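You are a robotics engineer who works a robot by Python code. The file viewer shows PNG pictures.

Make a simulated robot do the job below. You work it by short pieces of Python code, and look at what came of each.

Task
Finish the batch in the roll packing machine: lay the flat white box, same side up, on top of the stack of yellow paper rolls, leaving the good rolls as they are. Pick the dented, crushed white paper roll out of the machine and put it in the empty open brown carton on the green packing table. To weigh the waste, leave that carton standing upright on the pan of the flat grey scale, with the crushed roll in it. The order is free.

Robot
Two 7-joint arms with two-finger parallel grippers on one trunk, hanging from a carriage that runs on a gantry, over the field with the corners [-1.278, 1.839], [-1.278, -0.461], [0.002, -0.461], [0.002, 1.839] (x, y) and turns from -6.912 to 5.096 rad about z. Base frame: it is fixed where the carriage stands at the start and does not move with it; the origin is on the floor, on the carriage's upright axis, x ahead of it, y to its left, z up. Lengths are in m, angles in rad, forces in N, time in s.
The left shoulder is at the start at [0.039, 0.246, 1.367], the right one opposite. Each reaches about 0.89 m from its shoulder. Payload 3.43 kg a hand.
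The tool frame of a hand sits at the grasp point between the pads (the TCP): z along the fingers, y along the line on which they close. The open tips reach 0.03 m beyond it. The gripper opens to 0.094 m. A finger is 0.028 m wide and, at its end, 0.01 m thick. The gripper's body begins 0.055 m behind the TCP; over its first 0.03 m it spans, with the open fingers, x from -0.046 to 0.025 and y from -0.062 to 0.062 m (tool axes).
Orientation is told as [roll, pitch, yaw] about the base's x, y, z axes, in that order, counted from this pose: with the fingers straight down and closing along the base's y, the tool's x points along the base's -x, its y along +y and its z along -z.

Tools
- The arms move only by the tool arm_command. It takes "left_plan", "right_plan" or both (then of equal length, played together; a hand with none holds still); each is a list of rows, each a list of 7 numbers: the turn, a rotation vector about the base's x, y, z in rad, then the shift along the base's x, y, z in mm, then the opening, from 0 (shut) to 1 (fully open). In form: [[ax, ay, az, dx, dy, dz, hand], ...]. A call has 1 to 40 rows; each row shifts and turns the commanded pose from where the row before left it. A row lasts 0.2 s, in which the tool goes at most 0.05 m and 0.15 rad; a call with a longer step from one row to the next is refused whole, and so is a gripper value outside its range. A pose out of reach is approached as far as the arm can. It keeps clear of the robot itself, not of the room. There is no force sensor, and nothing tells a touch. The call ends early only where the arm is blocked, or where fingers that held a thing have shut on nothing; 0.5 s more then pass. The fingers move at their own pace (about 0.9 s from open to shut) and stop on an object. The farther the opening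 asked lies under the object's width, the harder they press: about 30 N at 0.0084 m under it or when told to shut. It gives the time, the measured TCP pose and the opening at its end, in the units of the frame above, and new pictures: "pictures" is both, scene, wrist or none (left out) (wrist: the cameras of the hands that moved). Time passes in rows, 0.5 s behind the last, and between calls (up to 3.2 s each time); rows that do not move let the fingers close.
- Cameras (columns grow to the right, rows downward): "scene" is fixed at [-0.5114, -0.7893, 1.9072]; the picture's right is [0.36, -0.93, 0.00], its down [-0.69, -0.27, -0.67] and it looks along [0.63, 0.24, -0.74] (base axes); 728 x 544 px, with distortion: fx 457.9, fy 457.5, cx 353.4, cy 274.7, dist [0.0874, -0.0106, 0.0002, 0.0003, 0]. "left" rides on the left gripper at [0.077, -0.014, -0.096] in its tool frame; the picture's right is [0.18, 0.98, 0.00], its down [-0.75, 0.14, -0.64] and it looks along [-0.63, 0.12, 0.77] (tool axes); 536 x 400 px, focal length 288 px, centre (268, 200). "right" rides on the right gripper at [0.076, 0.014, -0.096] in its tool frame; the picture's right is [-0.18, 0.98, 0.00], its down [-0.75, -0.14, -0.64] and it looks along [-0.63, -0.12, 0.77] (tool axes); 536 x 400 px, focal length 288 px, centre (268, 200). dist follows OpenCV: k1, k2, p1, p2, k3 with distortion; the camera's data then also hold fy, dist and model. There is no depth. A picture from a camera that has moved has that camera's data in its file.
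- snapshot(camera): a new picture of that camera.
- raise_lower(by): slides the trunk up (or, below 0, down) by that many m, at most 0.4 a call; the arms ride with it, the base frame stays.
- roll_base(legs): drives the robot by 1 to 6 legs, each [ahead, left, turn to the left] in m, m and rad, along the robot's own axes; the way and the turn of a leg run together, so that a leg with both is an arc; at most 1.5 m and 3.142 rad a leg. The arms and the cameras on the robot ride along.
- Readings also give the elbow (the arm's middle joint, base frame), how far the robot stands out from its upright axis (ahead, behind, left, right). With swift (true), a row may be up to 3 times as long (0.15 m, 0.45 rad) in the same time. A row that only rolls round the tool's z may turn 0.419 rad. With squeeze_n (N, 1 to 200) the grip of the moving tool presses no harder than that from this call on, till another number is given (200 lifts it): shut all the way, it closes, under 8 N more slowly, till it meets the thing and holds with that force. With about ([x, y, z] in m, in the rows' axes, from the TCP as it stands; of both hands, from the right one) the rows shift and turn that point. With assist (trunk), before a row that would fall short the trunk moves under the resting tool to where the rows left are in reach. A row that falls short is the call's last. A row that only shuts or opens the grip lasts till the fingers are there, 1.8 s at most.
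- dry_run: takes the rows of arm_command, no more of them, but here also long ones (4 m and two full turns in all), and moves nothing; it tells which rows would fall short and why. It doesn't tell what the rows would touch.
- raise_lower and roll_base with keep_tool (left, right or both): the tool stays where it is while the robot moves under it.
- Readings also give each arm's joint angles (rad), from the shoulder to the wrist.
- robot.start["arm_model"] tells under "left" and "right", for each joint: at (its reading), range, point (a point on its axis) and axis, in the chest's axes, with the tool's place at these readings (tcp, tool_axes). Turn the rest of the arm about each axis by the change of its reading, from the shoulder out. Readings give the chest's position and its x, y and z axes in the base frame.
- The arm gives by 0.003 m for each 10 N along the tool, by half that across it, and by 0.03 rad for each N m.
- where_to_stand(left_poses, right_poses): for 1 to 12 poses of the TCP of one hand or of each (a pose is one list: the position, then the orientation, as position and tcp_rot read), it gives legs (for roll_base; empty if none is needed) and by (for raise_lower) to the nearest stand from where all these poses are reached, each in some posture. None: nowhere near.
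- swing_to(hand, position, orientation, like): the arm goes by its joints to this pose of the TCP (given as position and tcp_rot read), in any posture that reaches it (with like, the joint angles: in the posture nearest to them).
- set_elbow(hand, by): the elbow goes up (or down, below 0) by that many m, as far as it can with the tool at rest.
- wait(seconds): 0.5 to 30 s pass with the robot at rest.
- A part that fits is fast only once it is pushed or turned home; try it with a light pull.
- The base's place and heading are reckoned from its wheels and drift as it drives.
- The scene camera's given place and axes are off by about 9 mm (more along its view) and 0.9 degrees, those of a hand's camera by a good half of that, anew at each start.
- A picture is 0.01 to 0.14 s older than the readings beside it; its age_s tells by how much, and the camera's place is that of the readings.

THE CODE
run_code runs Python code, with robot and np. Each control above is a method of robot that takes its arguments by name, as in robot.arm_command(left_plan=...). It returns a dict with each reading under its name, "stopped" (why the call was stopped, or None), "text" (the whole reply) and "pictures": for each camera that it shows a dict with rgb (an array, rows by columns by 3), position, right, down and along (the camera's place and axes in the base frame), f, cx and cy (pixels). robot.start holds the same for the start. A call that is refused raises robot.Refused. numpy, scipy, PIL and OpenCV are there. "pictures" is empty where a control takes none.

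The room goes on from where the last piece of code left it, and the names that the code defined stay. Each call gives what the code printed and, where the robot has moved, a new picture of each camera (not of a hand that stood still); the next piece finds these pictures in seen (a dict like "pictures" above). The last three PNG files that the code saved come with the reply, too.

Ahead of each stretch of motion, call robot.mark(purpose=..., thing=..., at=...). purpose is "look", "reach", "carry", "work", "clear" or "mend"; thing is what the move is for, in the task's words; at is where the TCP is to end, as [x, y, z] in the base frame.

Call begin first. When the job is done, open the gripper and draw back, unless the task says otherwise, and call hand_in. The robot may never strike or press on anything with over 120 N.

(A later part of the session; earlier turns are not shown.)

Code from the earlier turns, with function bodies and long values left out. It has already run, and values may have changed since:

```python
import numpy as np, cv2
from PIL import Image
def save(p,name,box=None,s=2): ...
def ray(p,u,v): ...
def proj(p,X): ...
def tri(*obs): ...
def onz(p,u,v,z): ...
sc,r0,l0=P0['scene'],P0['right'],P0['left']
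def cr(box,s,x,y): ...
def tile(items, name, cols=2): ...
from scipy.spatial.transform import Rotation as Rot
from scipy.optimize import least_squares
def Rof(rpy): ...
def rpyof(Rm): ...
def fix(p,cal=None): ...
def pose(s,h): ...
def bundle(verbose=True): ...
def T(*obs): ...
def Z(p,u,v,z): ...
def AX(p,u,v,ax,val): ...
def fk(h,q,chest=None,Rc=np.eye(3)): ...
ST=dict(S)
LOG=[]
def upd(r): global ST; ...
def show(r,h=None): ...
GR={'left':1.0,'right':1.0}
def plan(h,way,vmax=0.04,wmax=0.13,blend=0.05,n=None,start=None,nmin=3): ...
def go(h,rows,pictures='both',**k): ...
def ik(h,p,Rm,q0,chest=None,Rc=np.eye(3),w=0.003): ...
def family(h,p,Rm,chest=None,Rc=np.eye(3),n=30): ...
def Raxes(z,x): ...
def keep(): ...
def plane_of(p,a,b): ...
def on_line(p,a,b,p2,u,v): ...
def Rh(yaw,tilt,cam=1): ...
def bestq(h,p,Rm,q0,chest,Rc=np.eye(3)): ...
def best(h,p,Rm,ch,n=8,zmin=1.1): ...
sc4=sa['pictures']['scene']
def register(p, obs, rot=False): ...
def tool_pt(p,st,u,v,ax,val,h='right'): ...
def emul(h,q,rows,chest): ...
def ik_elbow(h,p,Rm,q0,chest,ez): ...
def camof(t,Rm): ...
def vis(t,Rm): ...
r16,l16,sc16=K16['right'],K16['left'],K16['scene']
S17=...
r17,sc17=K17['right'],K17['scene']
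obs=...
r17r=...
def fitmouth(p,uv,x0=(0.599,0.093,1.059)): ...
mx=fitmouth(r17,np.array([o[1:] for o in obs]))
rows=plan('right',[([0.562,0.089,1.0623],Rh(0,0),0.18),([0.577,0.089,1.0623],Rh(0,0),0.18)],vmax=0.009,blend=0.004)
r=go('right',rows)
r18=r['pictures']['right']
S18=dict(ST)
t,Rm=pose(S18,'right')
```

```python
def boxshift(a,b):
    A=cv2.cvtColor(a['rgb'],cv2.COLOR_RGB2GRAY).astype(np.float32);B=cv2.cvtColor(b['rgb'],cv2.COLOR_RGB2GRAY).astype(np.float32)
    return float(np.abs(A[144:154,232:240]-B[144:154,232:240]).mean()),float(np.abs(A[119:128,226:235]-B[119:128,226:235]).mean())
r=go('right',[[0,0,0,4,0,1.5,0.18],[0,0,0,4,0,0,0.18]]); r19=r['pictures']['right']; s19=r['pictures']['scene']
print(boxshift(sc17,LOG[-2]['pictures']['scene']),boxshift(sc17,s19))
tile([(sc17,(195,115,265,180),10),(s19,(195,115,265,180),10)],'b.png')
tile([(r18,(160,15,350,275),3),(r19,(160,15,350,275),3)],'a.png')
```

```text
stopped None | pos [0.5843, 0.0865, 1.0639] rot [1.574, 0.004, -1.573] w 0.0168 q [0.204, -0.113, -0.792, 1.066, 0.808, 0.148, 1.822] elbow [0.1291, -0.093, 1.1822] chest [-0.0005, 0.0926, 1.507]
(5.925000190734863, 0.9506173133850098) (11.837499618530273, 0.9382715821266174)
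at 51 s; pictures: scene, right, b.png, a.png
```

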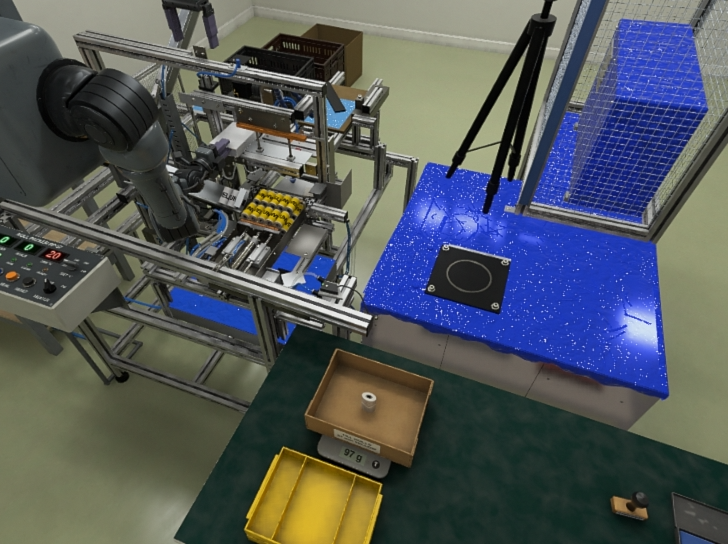

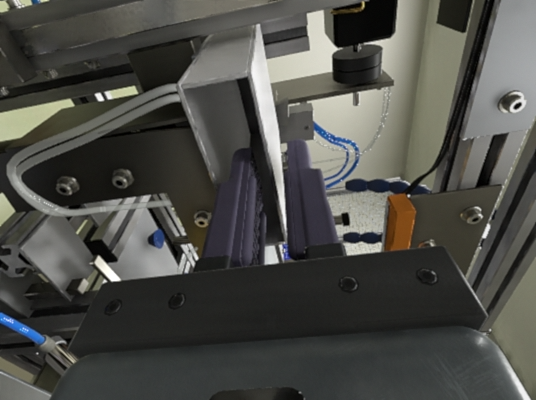

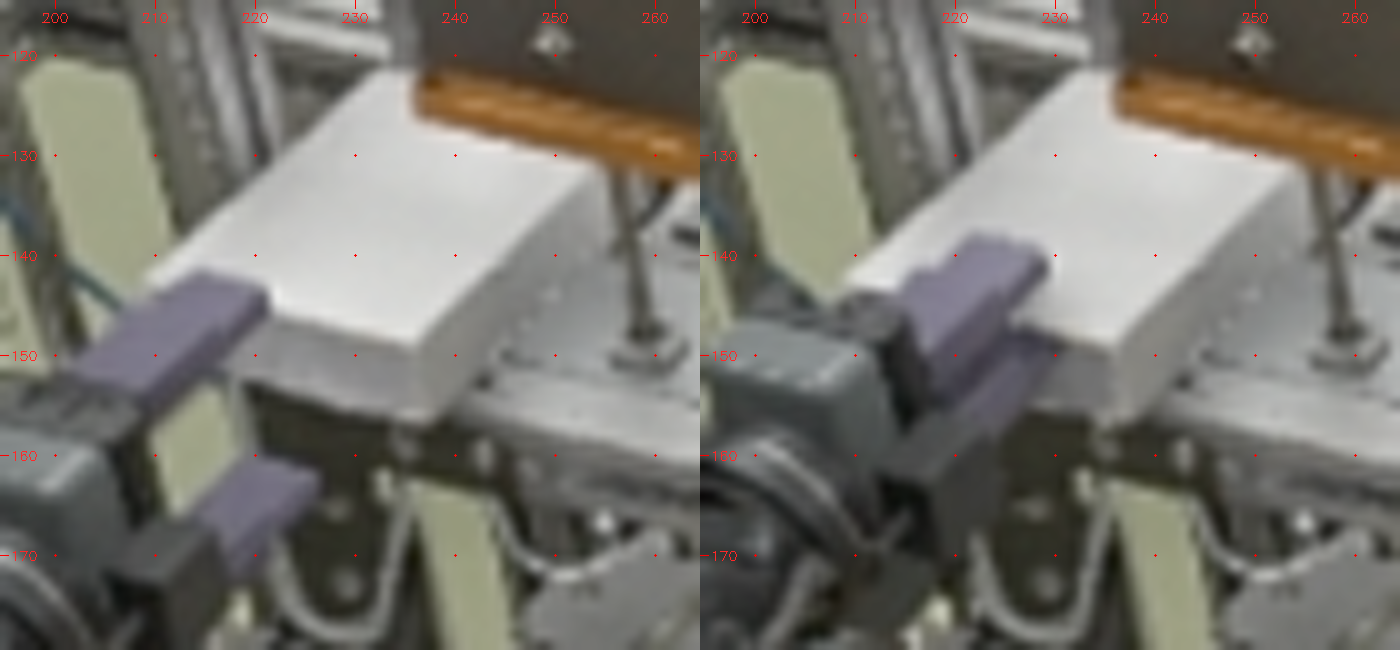

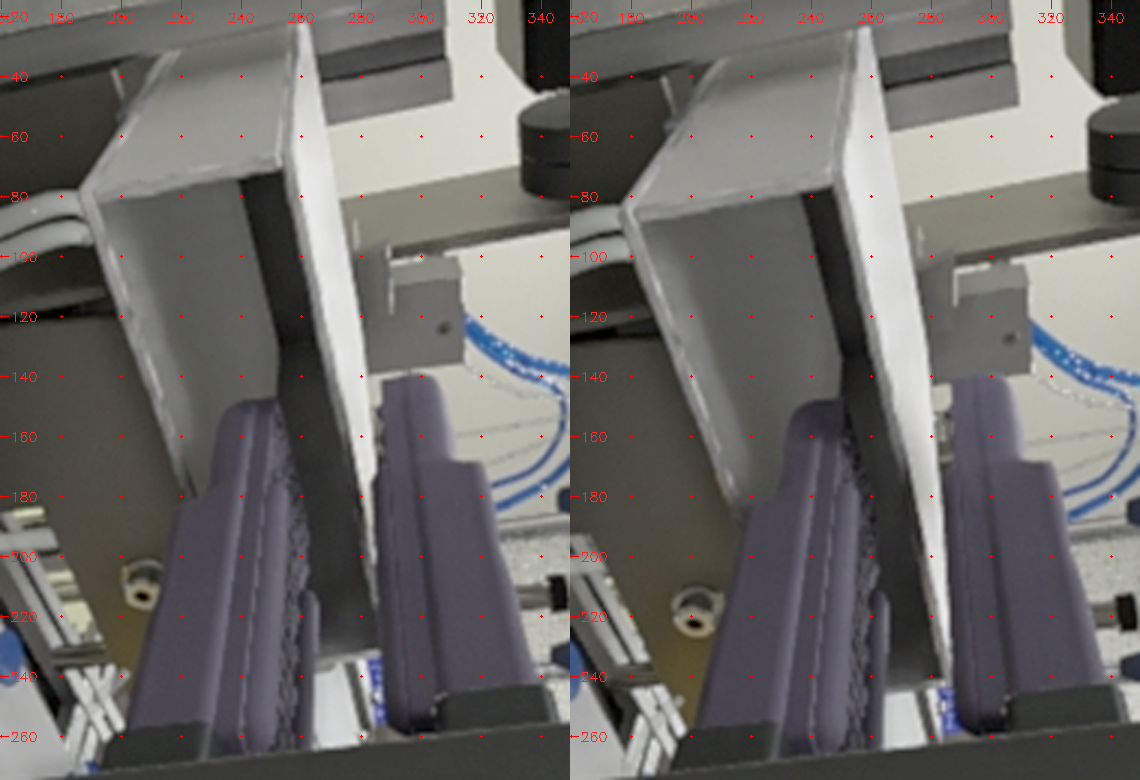

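```python
rows=[[0,0,0,d,0,-0.1,0.18] for d in (5,9,10,8,4)]
r=go('right',rows); r20=r['pictures']['right']; s20=r['pictures']['scene']; S20=dict(ST)
bs=boxshift(sc17,s20);print(bs)
if r['stopped'] is None and bs[1]<3:
    r=go('right',[[0,0,0,0,0,0,0]]); r21=r['pictures']['right']; s21=r['pictures']['scene']; S21=dict(ST)
    tile([(r20,(80,15,350,275),3),(r21,(80,15,350,275),3)],'a.png')
    tile([(s20,(195,115,265,180),10),(s21,(195,115,265,180),10)],'b.png')
```

```text
stopped None | pos [0.6206, 0.0873, 1.0641] rot [1.574, 0.004, -1.571] w 0.0168 q [0.311, -0.154, -0.777, 0.909, 0.791, 0.161, 1.888] elbow [0.1629, -0.0797, 1.1976] chest [-0.0006, 0.0927, 1.5065]
(23.5625, 0.9259259104728699)
stopped None | pos [0.6206, 0.0876, 1.0645] rot [1.56, 0.004, -1.572] w 0.006 q [0.307, -0.15, -0.778, 0.923, 0.787, 0.145, 1.881] elbow [0.1589, -0.0826, 1.1969] chest [-0.0005, 0.0927, 1.5065]
at 53 s; pictures: scene, right, a.png, b.png
```

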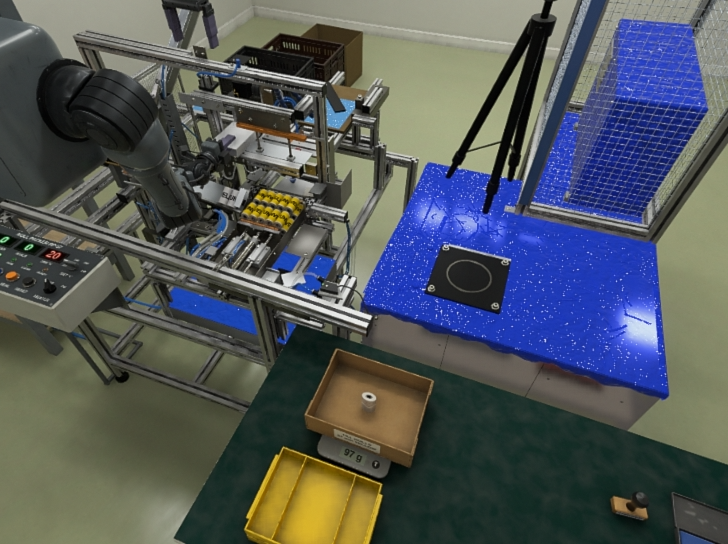

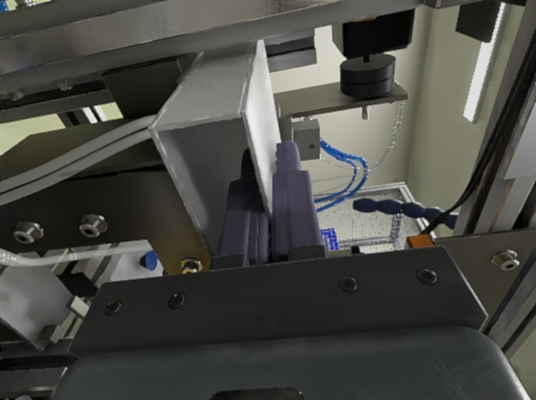

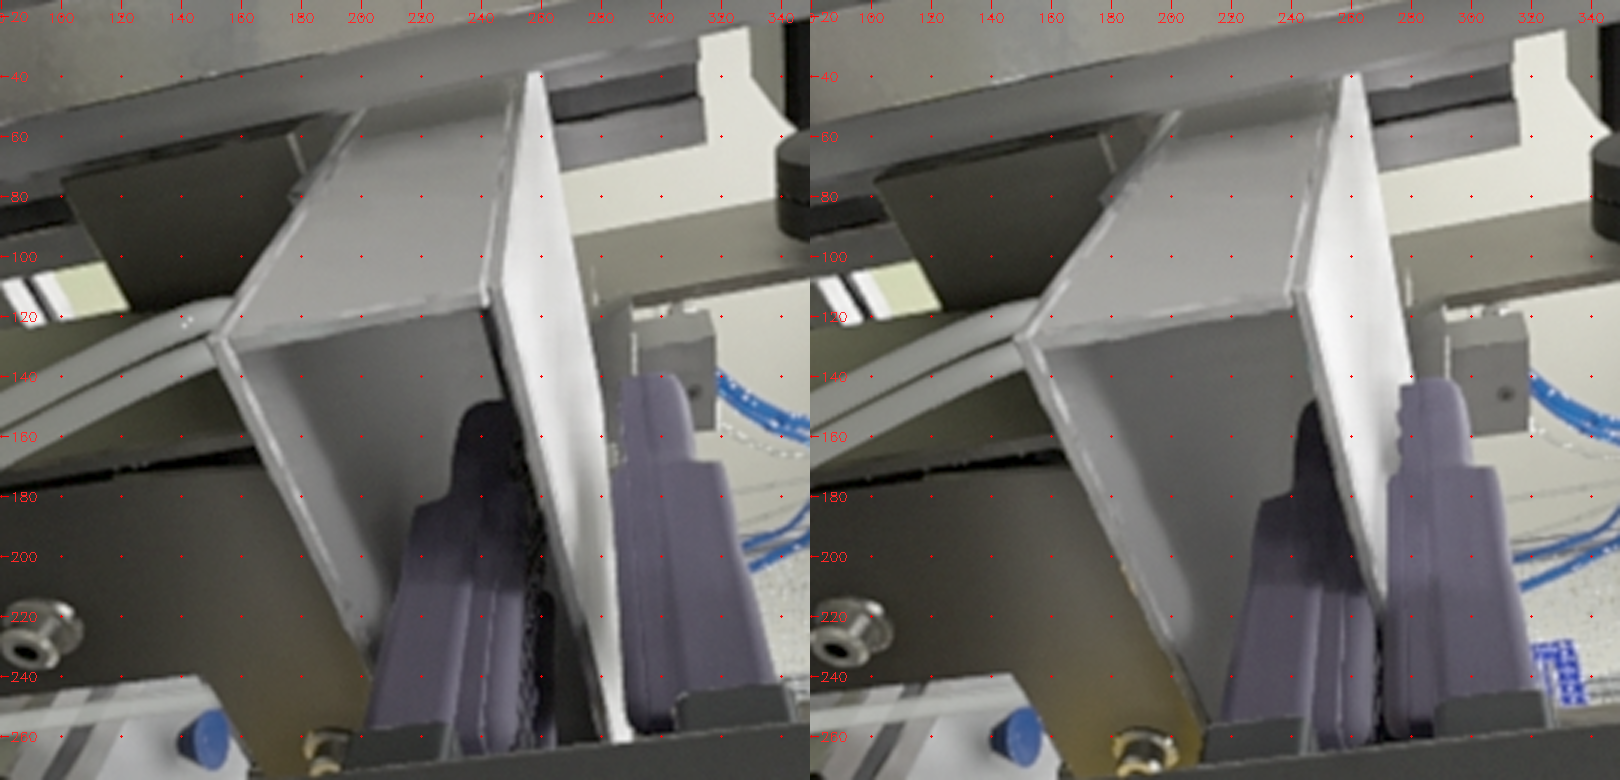

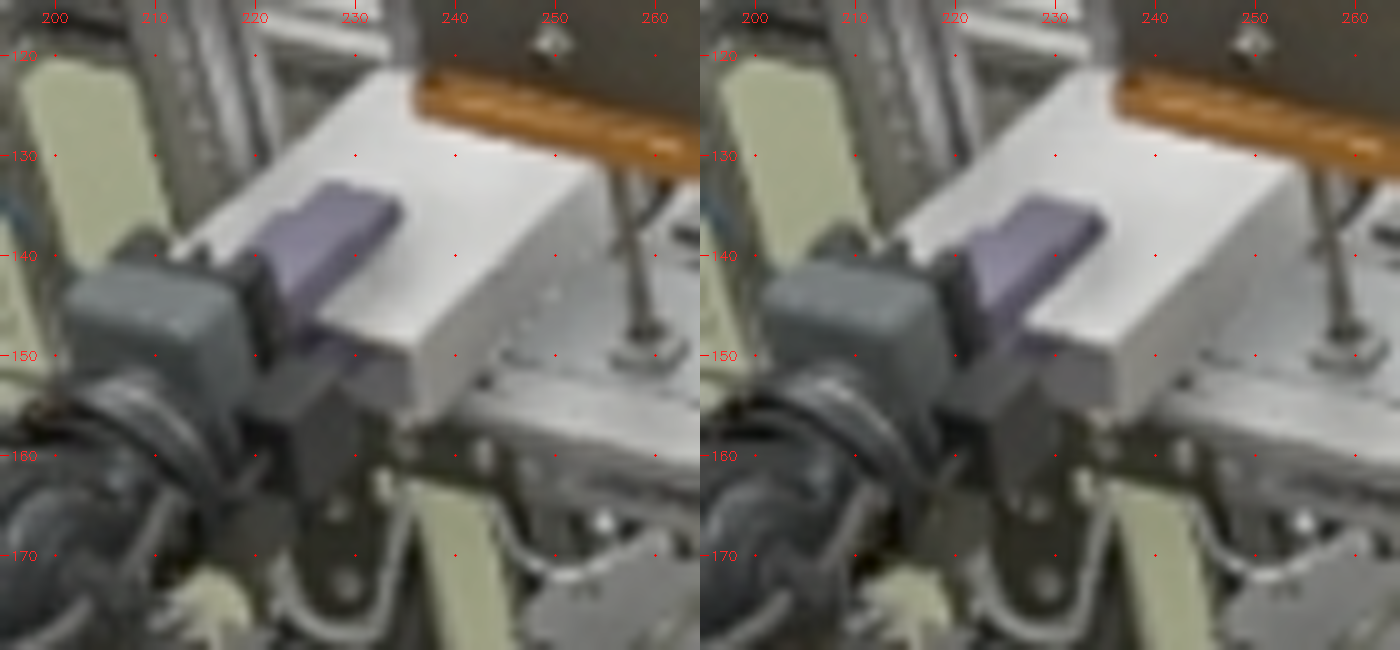

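```python
robot.mark(purpose="carry",thing="flat white box",at=[0.508,-0.170,0.975])
pg=np.array(ST['right_position'])
way1=[(pg+[-0.003,0,0.014],Rh(0,0),0),([0.52,0.0876,1.082],Rh(0,0),0)]
way2=[([0.455,0.075,1.085],Rh(0,0),0),([0.44,-0.06,1.10],Rh(0.8,0),0),([0.508,-0.170,1.12],Rh(np.pi/2,0),0)]
t=robot.dry_run(right_plan=plan('right',way1+way2,vmax=0.03,blend=0.02))['text'];print(t)
if t.startswith('every'):
    r=go('right',plan('right',way1,vmax=0.02,blend=0.01)); r22=r['pictures']['right']; s22=r['pictures']['scene']; S22=dict(ST)
    tile([(r21,(80,15,350,275),3),(r22,(80,15,350,275),3)],'a.png')
    tile([(s22,(120,100,280,260),7)],'b.png')
```

```text
every row is in reach
stopped None | pos [0.5209, 0.0886, 1.0807] rot [1.574, -0.003, -1.569] w 0.0059 q [0.066, -0.017, -0.906, 1.328, 0.911, 0.086, 1.744] elbow [0.0807, -0.1238, 1.1699] chest [-0.0007, 0.0926, 1.5066]
at 55 s; pictures: scene, right, a.png, b.png
```

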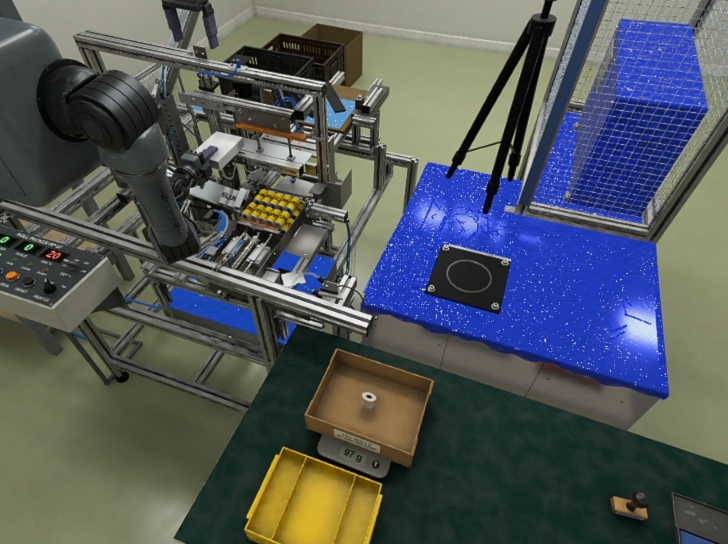

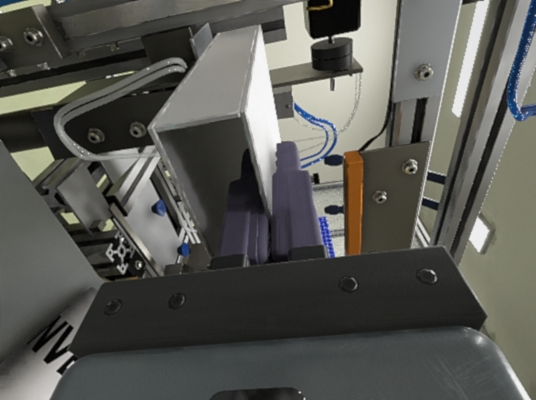

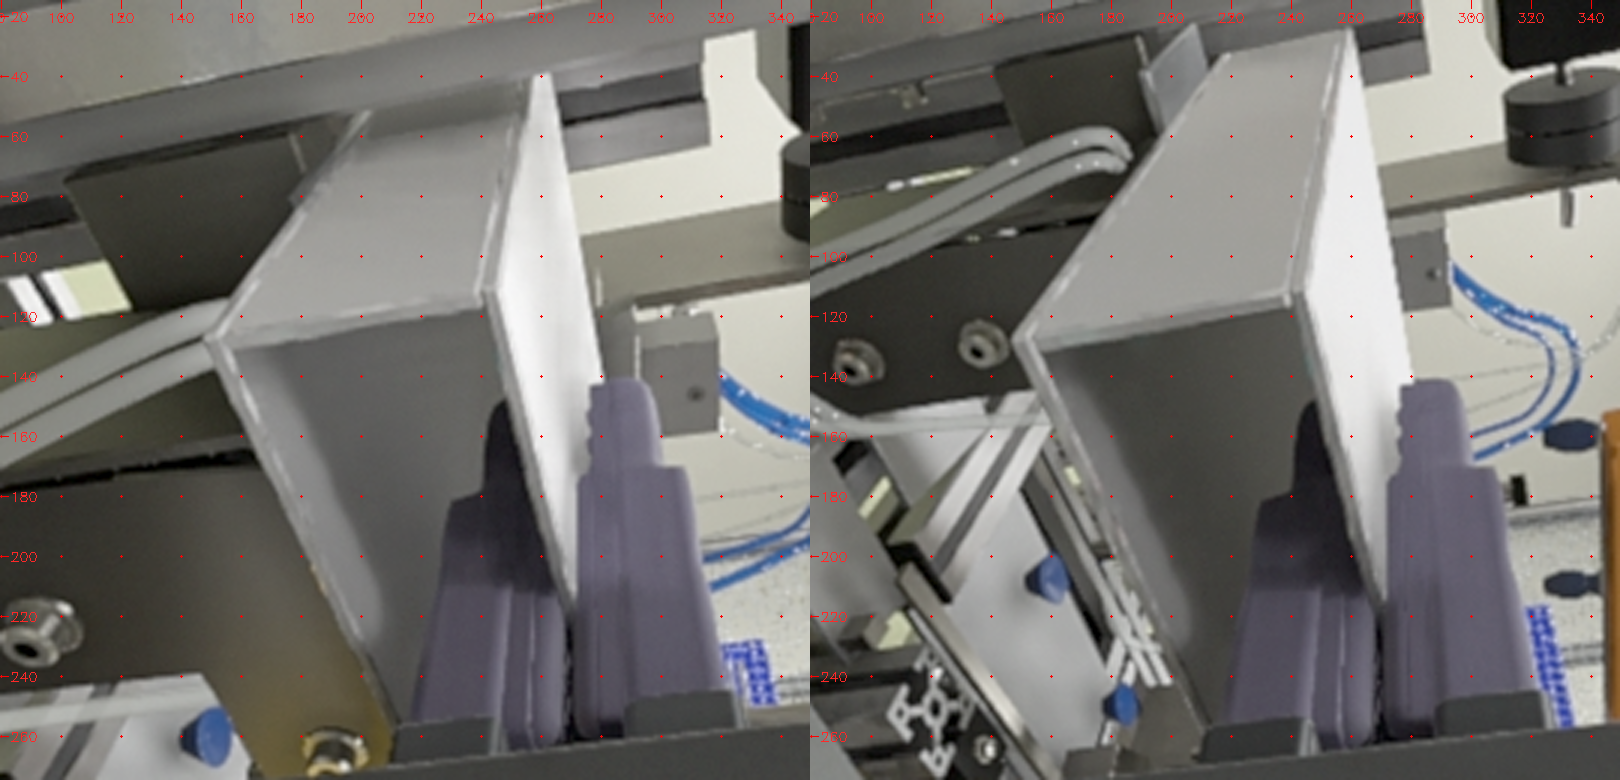

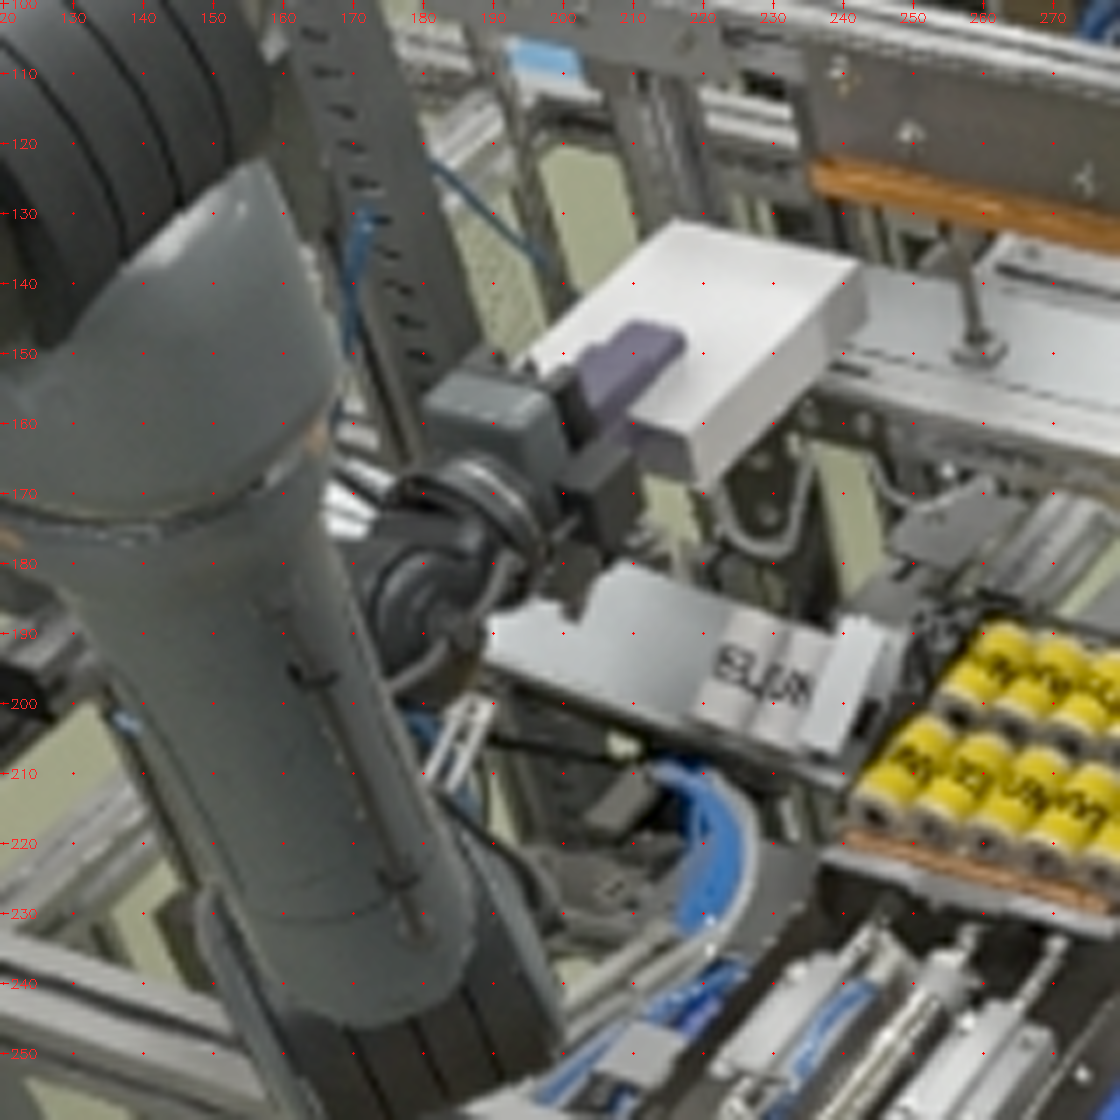

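```python
print([Z(s22,u,v,1.077) for u,v in [(216,130.7),(242,136.5),(218.3,162)]])
way2=[([0.465,0.07,1.105],Rh(0.05,0),0),([0.45,-0.06,1.125],Rh(0.8,0),0),([0.508,-0.172,1.13],Rh(np.pi/2,0),0)]
rows=plan('right',way2,vmax=0.03,wmax=0.11,blend=0.04)
o=emul('right',np.array(ST['right_joint angles']),rows,ST['chest position']);print('j5 low',min(P[4][2] for _,_,P,_ in o),'elbow low',min(P[3][2] for _,_,P,_ in o))
t=robot.dry_run(right_plan=rows)['text'];print(t)
if t.startswith('every'):
    r=go('right',rows); r23=r['pictures']['right']; s23=r['pictures']['scene']; S23=dict(ST)
```

```text
[array([0.6469, 0.142 , 1.077 ]), array([0.6484, 0.0448, 1.077 ]), array([0.493 , 0.0383, 1.077 ])]
j5 low 1.0896553113991134 elbow low 1.167042398445049
every row is in reach
stopped None | pos [0.5066, -0.172, 1.1293] rot [1.575, -0.001, 0.0] w 0.0059 q [0.887, 0.864, -1.463, 1.026, -0.41, 1.4, 2.131] elbow [0.2333, -0.3904, 1.3543] chest [-0.0008, 0.0927, 1.507]
at 59 s; pictures: scene, right
```

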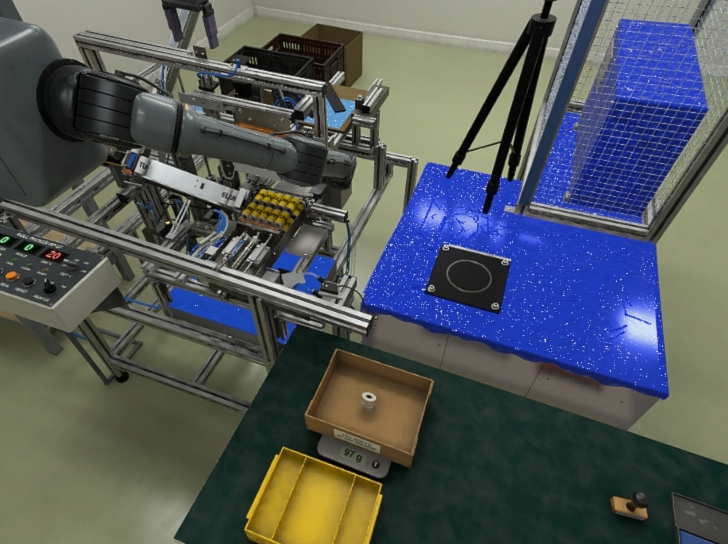

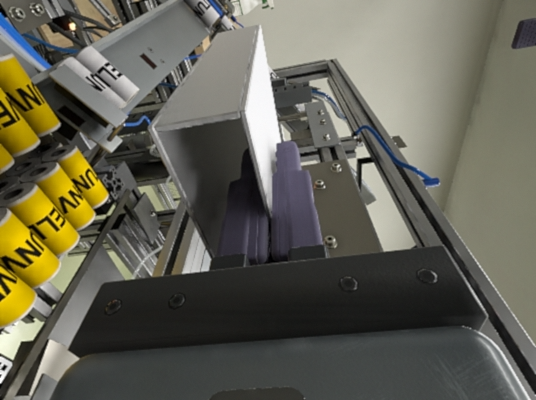

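```python
r=upd(robot.raise_lower(by=-0.125));print(r['stopped'],r['right_position'],r['right_tcp_rot'],r['right_grip_width'],r['chest position']);S24=dict(ST)
```

```text
None [0.5065, -0.1731, 1.0048] [1.575, -0.003, 0.0] 0.0059 [-0.0016, 0.0929, 1.38]
at 61 s; pictures: scene, right, left
```

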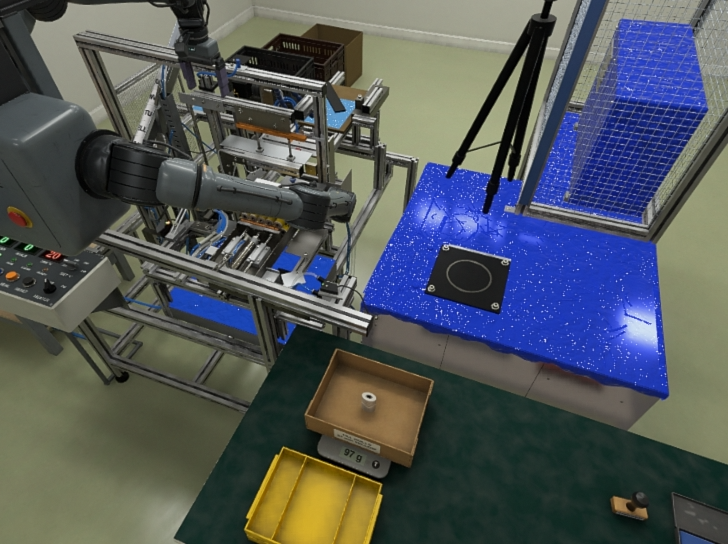

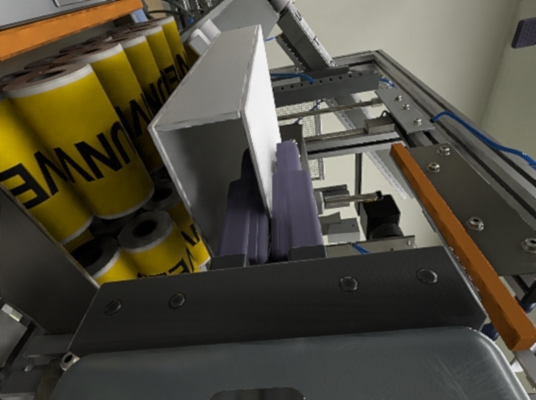

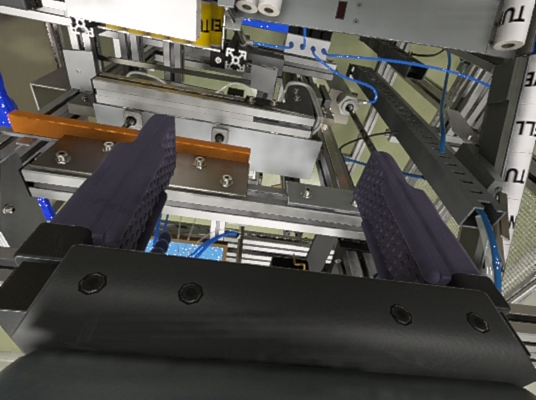

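```python
K24=keep(); r24,l24,s24=K24['right'],K24['left'],K24['scene']
def overlay(p,name,box,s,dz=0,extra=[]):
    im=np.ascontiguousarray(p['rgb'][box[1]:box[3],box[0]:box[2]]);im=(255*(im/255.)**0.6).astype(np.uint8)
    im=cv2.resize(im,None,fx=s,fy=s,interpolation=cv2.INTER_CUBIC)
    a=np.linspace(0,2*np.pi,40)
    def dr(X,c):
        uv=(proj(fix(p),X)-box[:2]+.5)*s;cv2.polylines(im,[uv.astype(np.int32)],False,c,1,cv2.LINE_AA)
    for x in (0.4395,0.5183):
        for k in range(5):
            dr(np.stack([x+0*a,-0.1718+0.03*k+0.015*np.cos(a),0.9305+dz+0.015*np.sin(a)],1),(255,0,0))
    for X in extra: dr(X,(0,255,0))
    Image.fromarray(im).save(name)
overlay(r24,'a.png',(0,0,300,290),4)
tile([(l24,(50,0,300,80),6)],'b.png')
tile([(s24,(220,160,370,260),8)],'c.png')
print([tool_pt(r24,S24,u,v,0,0.051) for u,v in [(147.5,127.5),(245.5,110),(215.5,33),(261,24)]])
```

```text
[array([ 0.051 , -0.0326, -0.0166]), array([ 0.051 , -0.0005, -0.0165]), array([ 0.051 , -0.0338,  0.1379]), array([0.051 , 0.0002, 0.1345])]
at 61 s; pictures: a.png, b.png, c.png
```

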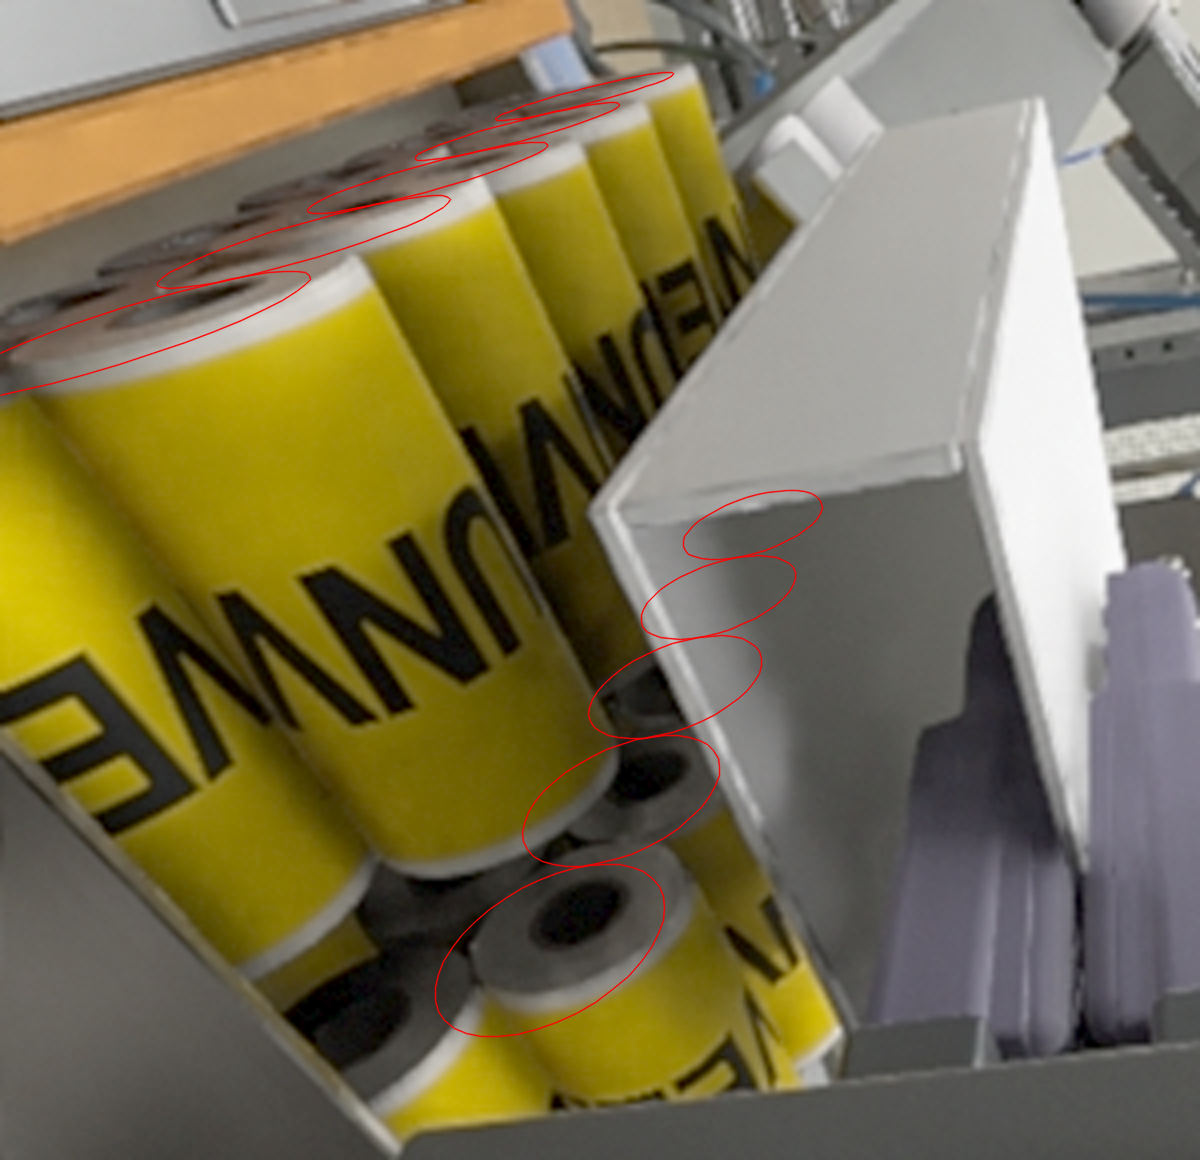

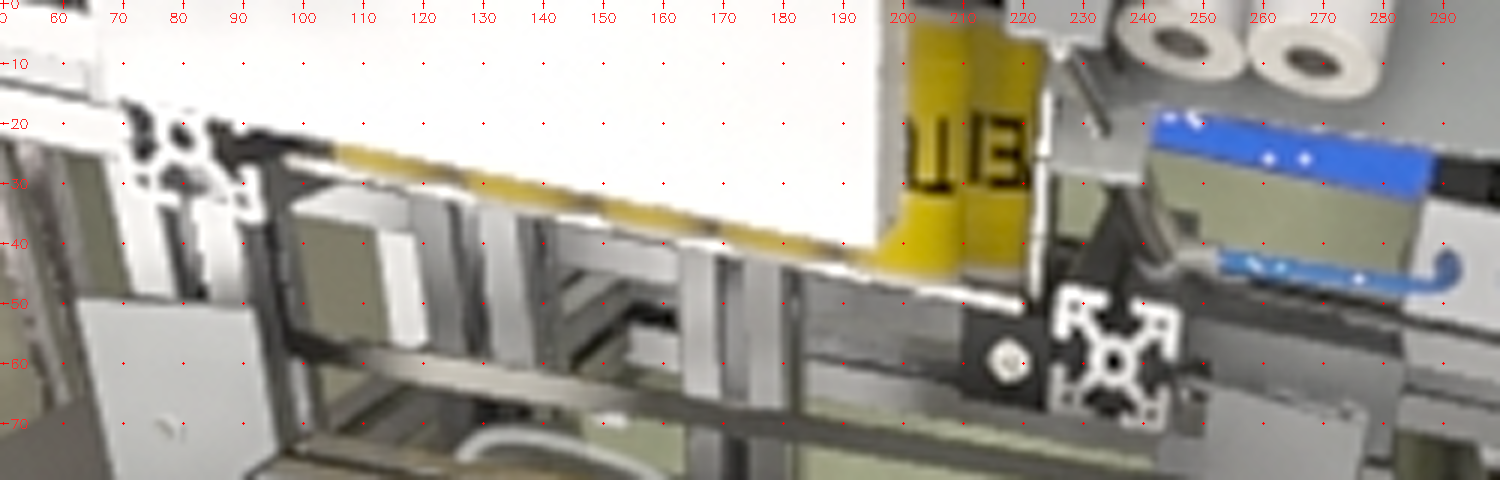

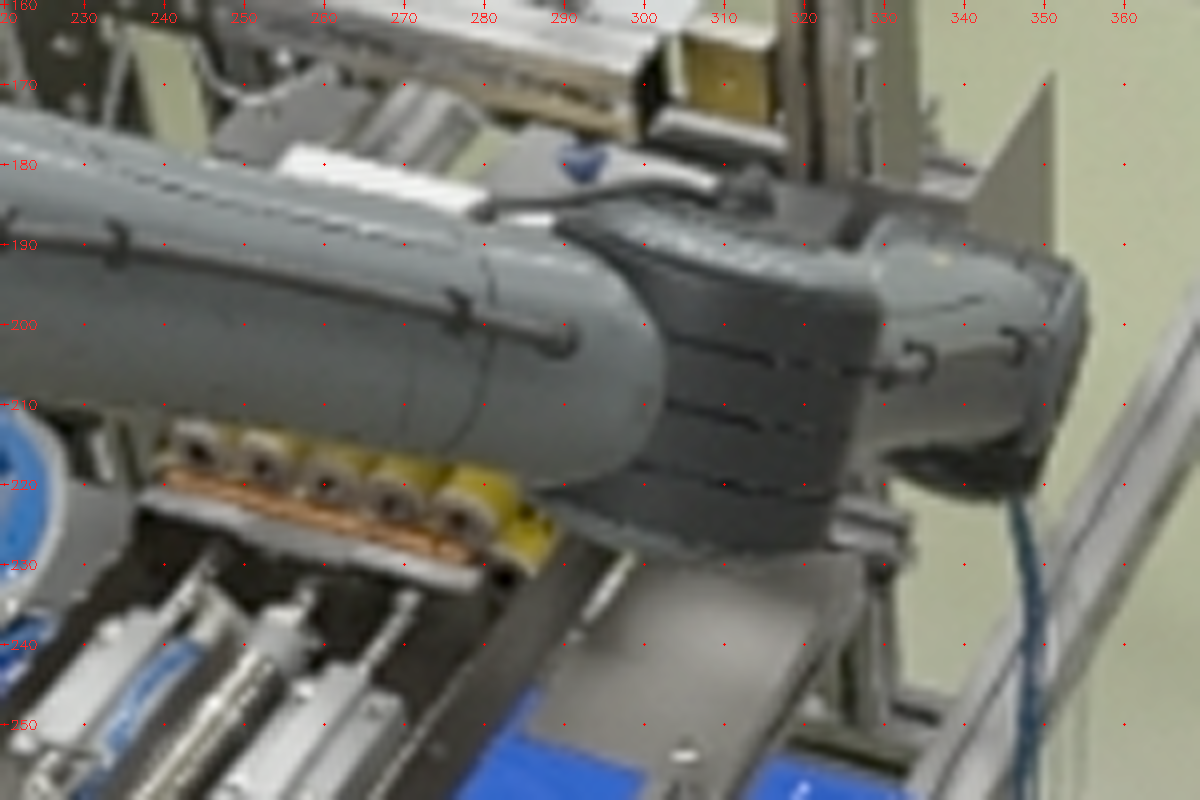

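```python
l24r=register(l24,[('prof1',80,21.5),('prof2',235,59.5),('bush2',219.5,136),('bolt1',227.5,179.5)])
print('corner',T((l24r,195.5,41),(s24,255,177.5)),Z(l24r,66,16,1.0),Z(l24r,195.5,41,1.0))
cores=[(0.4395,0,(175,305)),(0.5183,0,(578,912)),(0.5183,1,(648,773))]
tang=[(0,(358,255)),(0,(615,750)),(1,(485,175)),(2,(580,143)),(3,(648,102)),(4,(693,67)),(0,(700,885))]
def f(x):
    e=[]
    for X,k,q in cores: e+=list(proj(fix(r24),[X+x[0],-0.1718+0.03*k+x[1],0.9305+x[2]+x[3]*0.03*k+x[4]*(X-0.44)])[0]-cr((0,0),4,*q))
    for k,q in tang:
        o,d=ray(fix(r24),*cr((0,0),4,*q));n=np.cross(d,[1,0,x[4]]);n/=np.linalg.norm(n)
        e.append((abs((np.array([0.44,-0.1718+0.03*k+x[1],0.9305+x[2]+x[3]*0.03*k])-o)@n)-0.015)/0.0004)
    return e+[x[3]/0.02,x[4]/0.02]
s=least_squares(f,np.zeros(5),x_scale=0.01);print(s.x.round(4),np.round(s.fun,1))
print(robot.dry_run(right_plan=[[0,0,0,1,2,-25,0],[0,0,0,0,-70,0,0.18],[0,0,0,-20,-40,100,0.18]])['text'])
```

```text
shift [ 0.0008 -0.0033  0.0005  0.0059 -0.002   0.002 ] res 1.1
corner (array([ 0.5519, -0.0465,  1.0052]), [0.003, 0.003]) [ 0.5565 -0.2026  1.    ] [ 0.5554 -0.0495  1.    ]
[-0.0007  0.004   0.0024  0.0028  0.0018] [ 0.8 -0.7 -0.1  0.8 -0.9  0.2  0.8 -2.3  1.1  0.   0.8 -1.   0.8  0.1
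  0.1]
every row is in reach
at 61 s; pictures: scene
```

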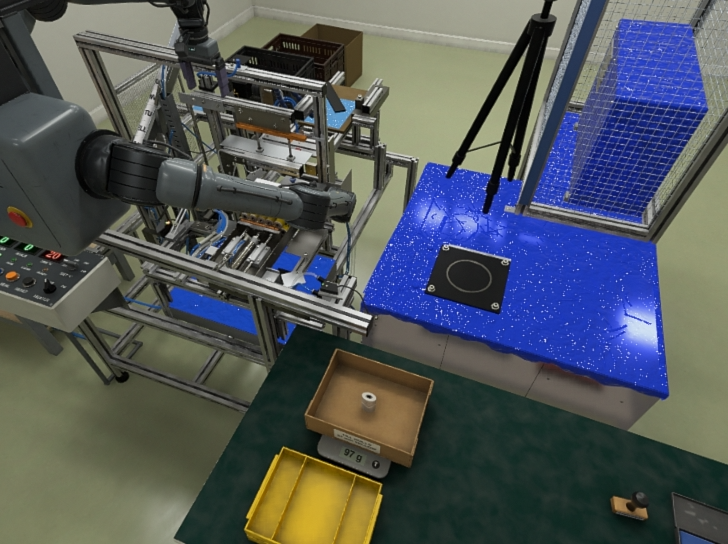

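```python
rows=[[0,0,0,0.5,2.5,-4,0],[0,0,0,1,3,-7,0],[0,0,0,0.5,1.5,-6,0],[0,0,0,0,0,-4,0],[0,0,0,0,0,-2,0],[0,0,0,0,0,-1,0]]
r=go('right',rows); r25=r['pictures']['right']; S25=dict(ST)
overlay(r25,'a.png',(0,0,300,290),4,dz=0.0024)
```

```text
stopped None | pos [0.5083, -0.1649, 0.98] rot [1.575, -0.003, 0.0] w 0.0059 q [0.873, 0.798, -1.496, 0.932, -0.361, 1.429, 2.136] elbow [0.2373, -0.3734, 1.2155] chest [-0.0018, 0.093, 1.3799]
at 63 s; pictures: scene, right, a.png
```

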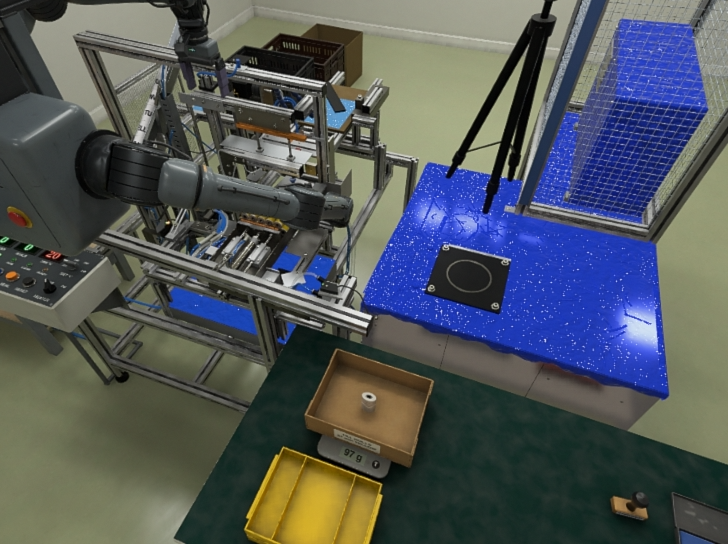

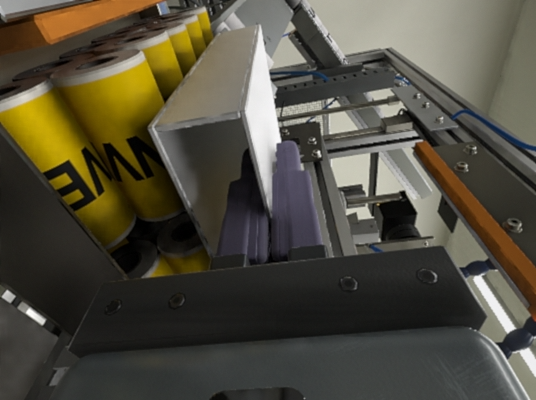

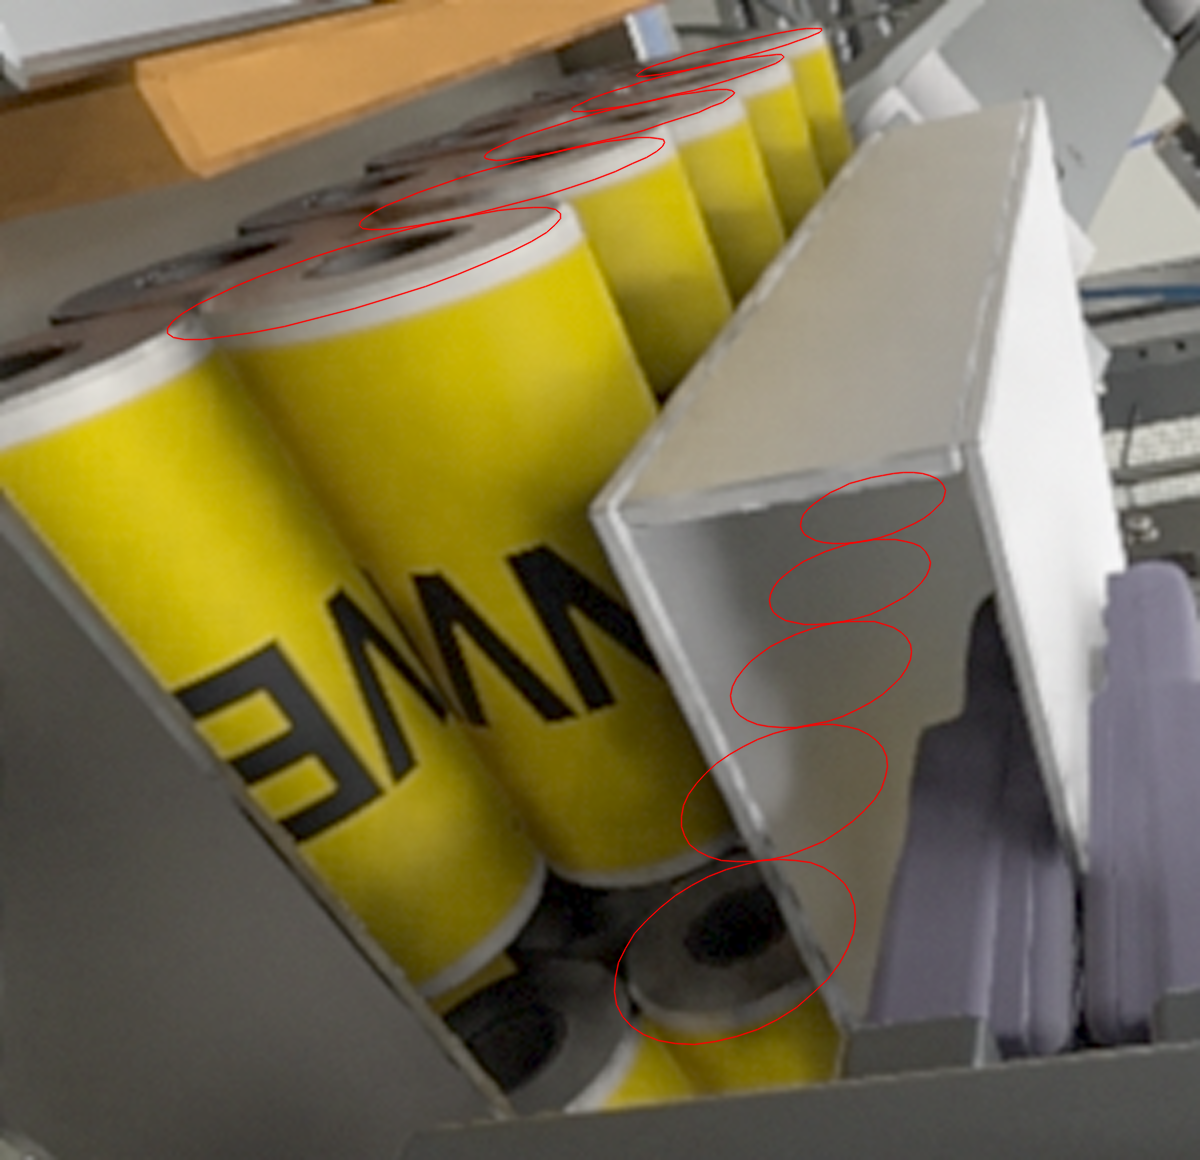

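```python
robot.mark(purpose="clear",thing="flat white box",at=[0.47,-0.30,1.07])
r=go('right',[[0,0,0,0,0,0,0.18]]); r26=r['pictures']['right']; S26=dict(ST)
tile([(r20,(80,15,350,275),3),(r26,(80,15,350,275),3)],'a.png')
p=np.array(ST['right_position'])
back=plan('right',[(p+[0,-0.085,0],None,0.18)],vmax=0.016)[:-2]
pe=p+np.sum(np.array(back)[:,3:6],0)/1000
away=plan('right',[([0.46,-0.30,1.09],Rh(np.pi/2,0.3),1.0)],vmax=0.03,start=(pe,pose(ST,'right')[1]))
print(pe,robot.dry_run(right_plan=back+away)['text'])
```

```text
stopped None | pos [0.508, -0.1653, 0.9794] rot [1.575, -0.003, 0.0] w 0.017 q [0.873, 0.798, -1.496, 0.932, -0.361, 1.429, 2.135] elbow [0.2396, -0.3739, 1.2154] chest [-0.0018, 0.0929, 1.3799]
[ 0.508      -0.23613333  0.9794    ] every row is in reach
at 65 s; pictures: scene, right, a.png
```

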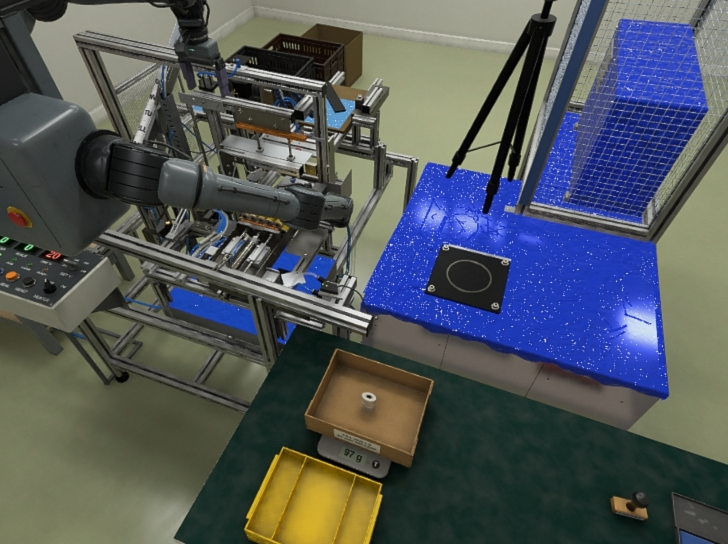

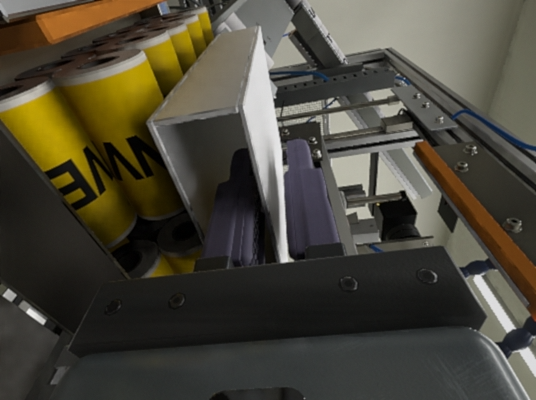

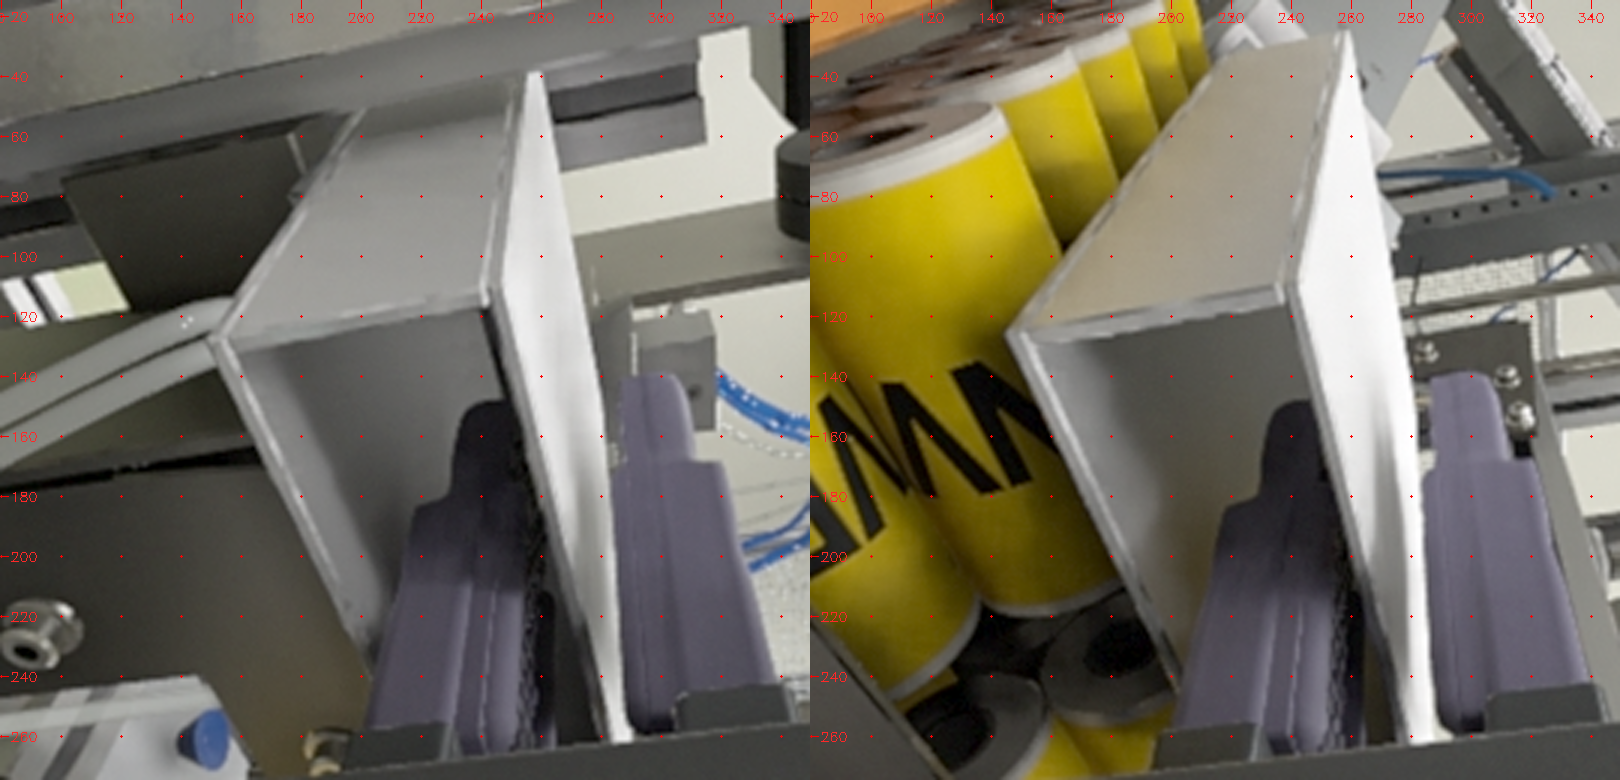

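```python
back[0][5]-=0.7
away=plan('right',[([0.47,-0.29,1.13],Rh(np.pi/2,0.3),1.0)],vmax=0.03,start=(pe,pose(ST,'right')[1]))
robot.mark(purpose="clear",thing="flat white box",at=[0.47,-0.29,1.13])
t=robot.dry_run(right_plan=back+away)['text'];print(t)
if t.startswith('every'):
    r=go('right',back+away); r27=r['pictures']['right']; s27=r['pictures']['scene']
    tile([(sc16,(200,160,330,260),6),(s27,(200,160,330,260),6)],'a.png')
    save(r27,'b.png',(0,0,360,300),3.5)
    tile([(s27,(290,330,450,490),5)],'c.png')
```

```text
every row is in reach
stopped None | pos [0.4695, -0.2914, 1.1296] rot [1.273, 0.003, -0.003] w 0.0941 q [1.508, 1.26, -1.908, 1.365, -0.719, 1.304, 2.056] elbow [0.1708, -0.466, 1.3613] chest [-0.0017, 0.0929, 1.3799]
at 68 s; pictures: scene, right, a.png, b.png, c.png
```

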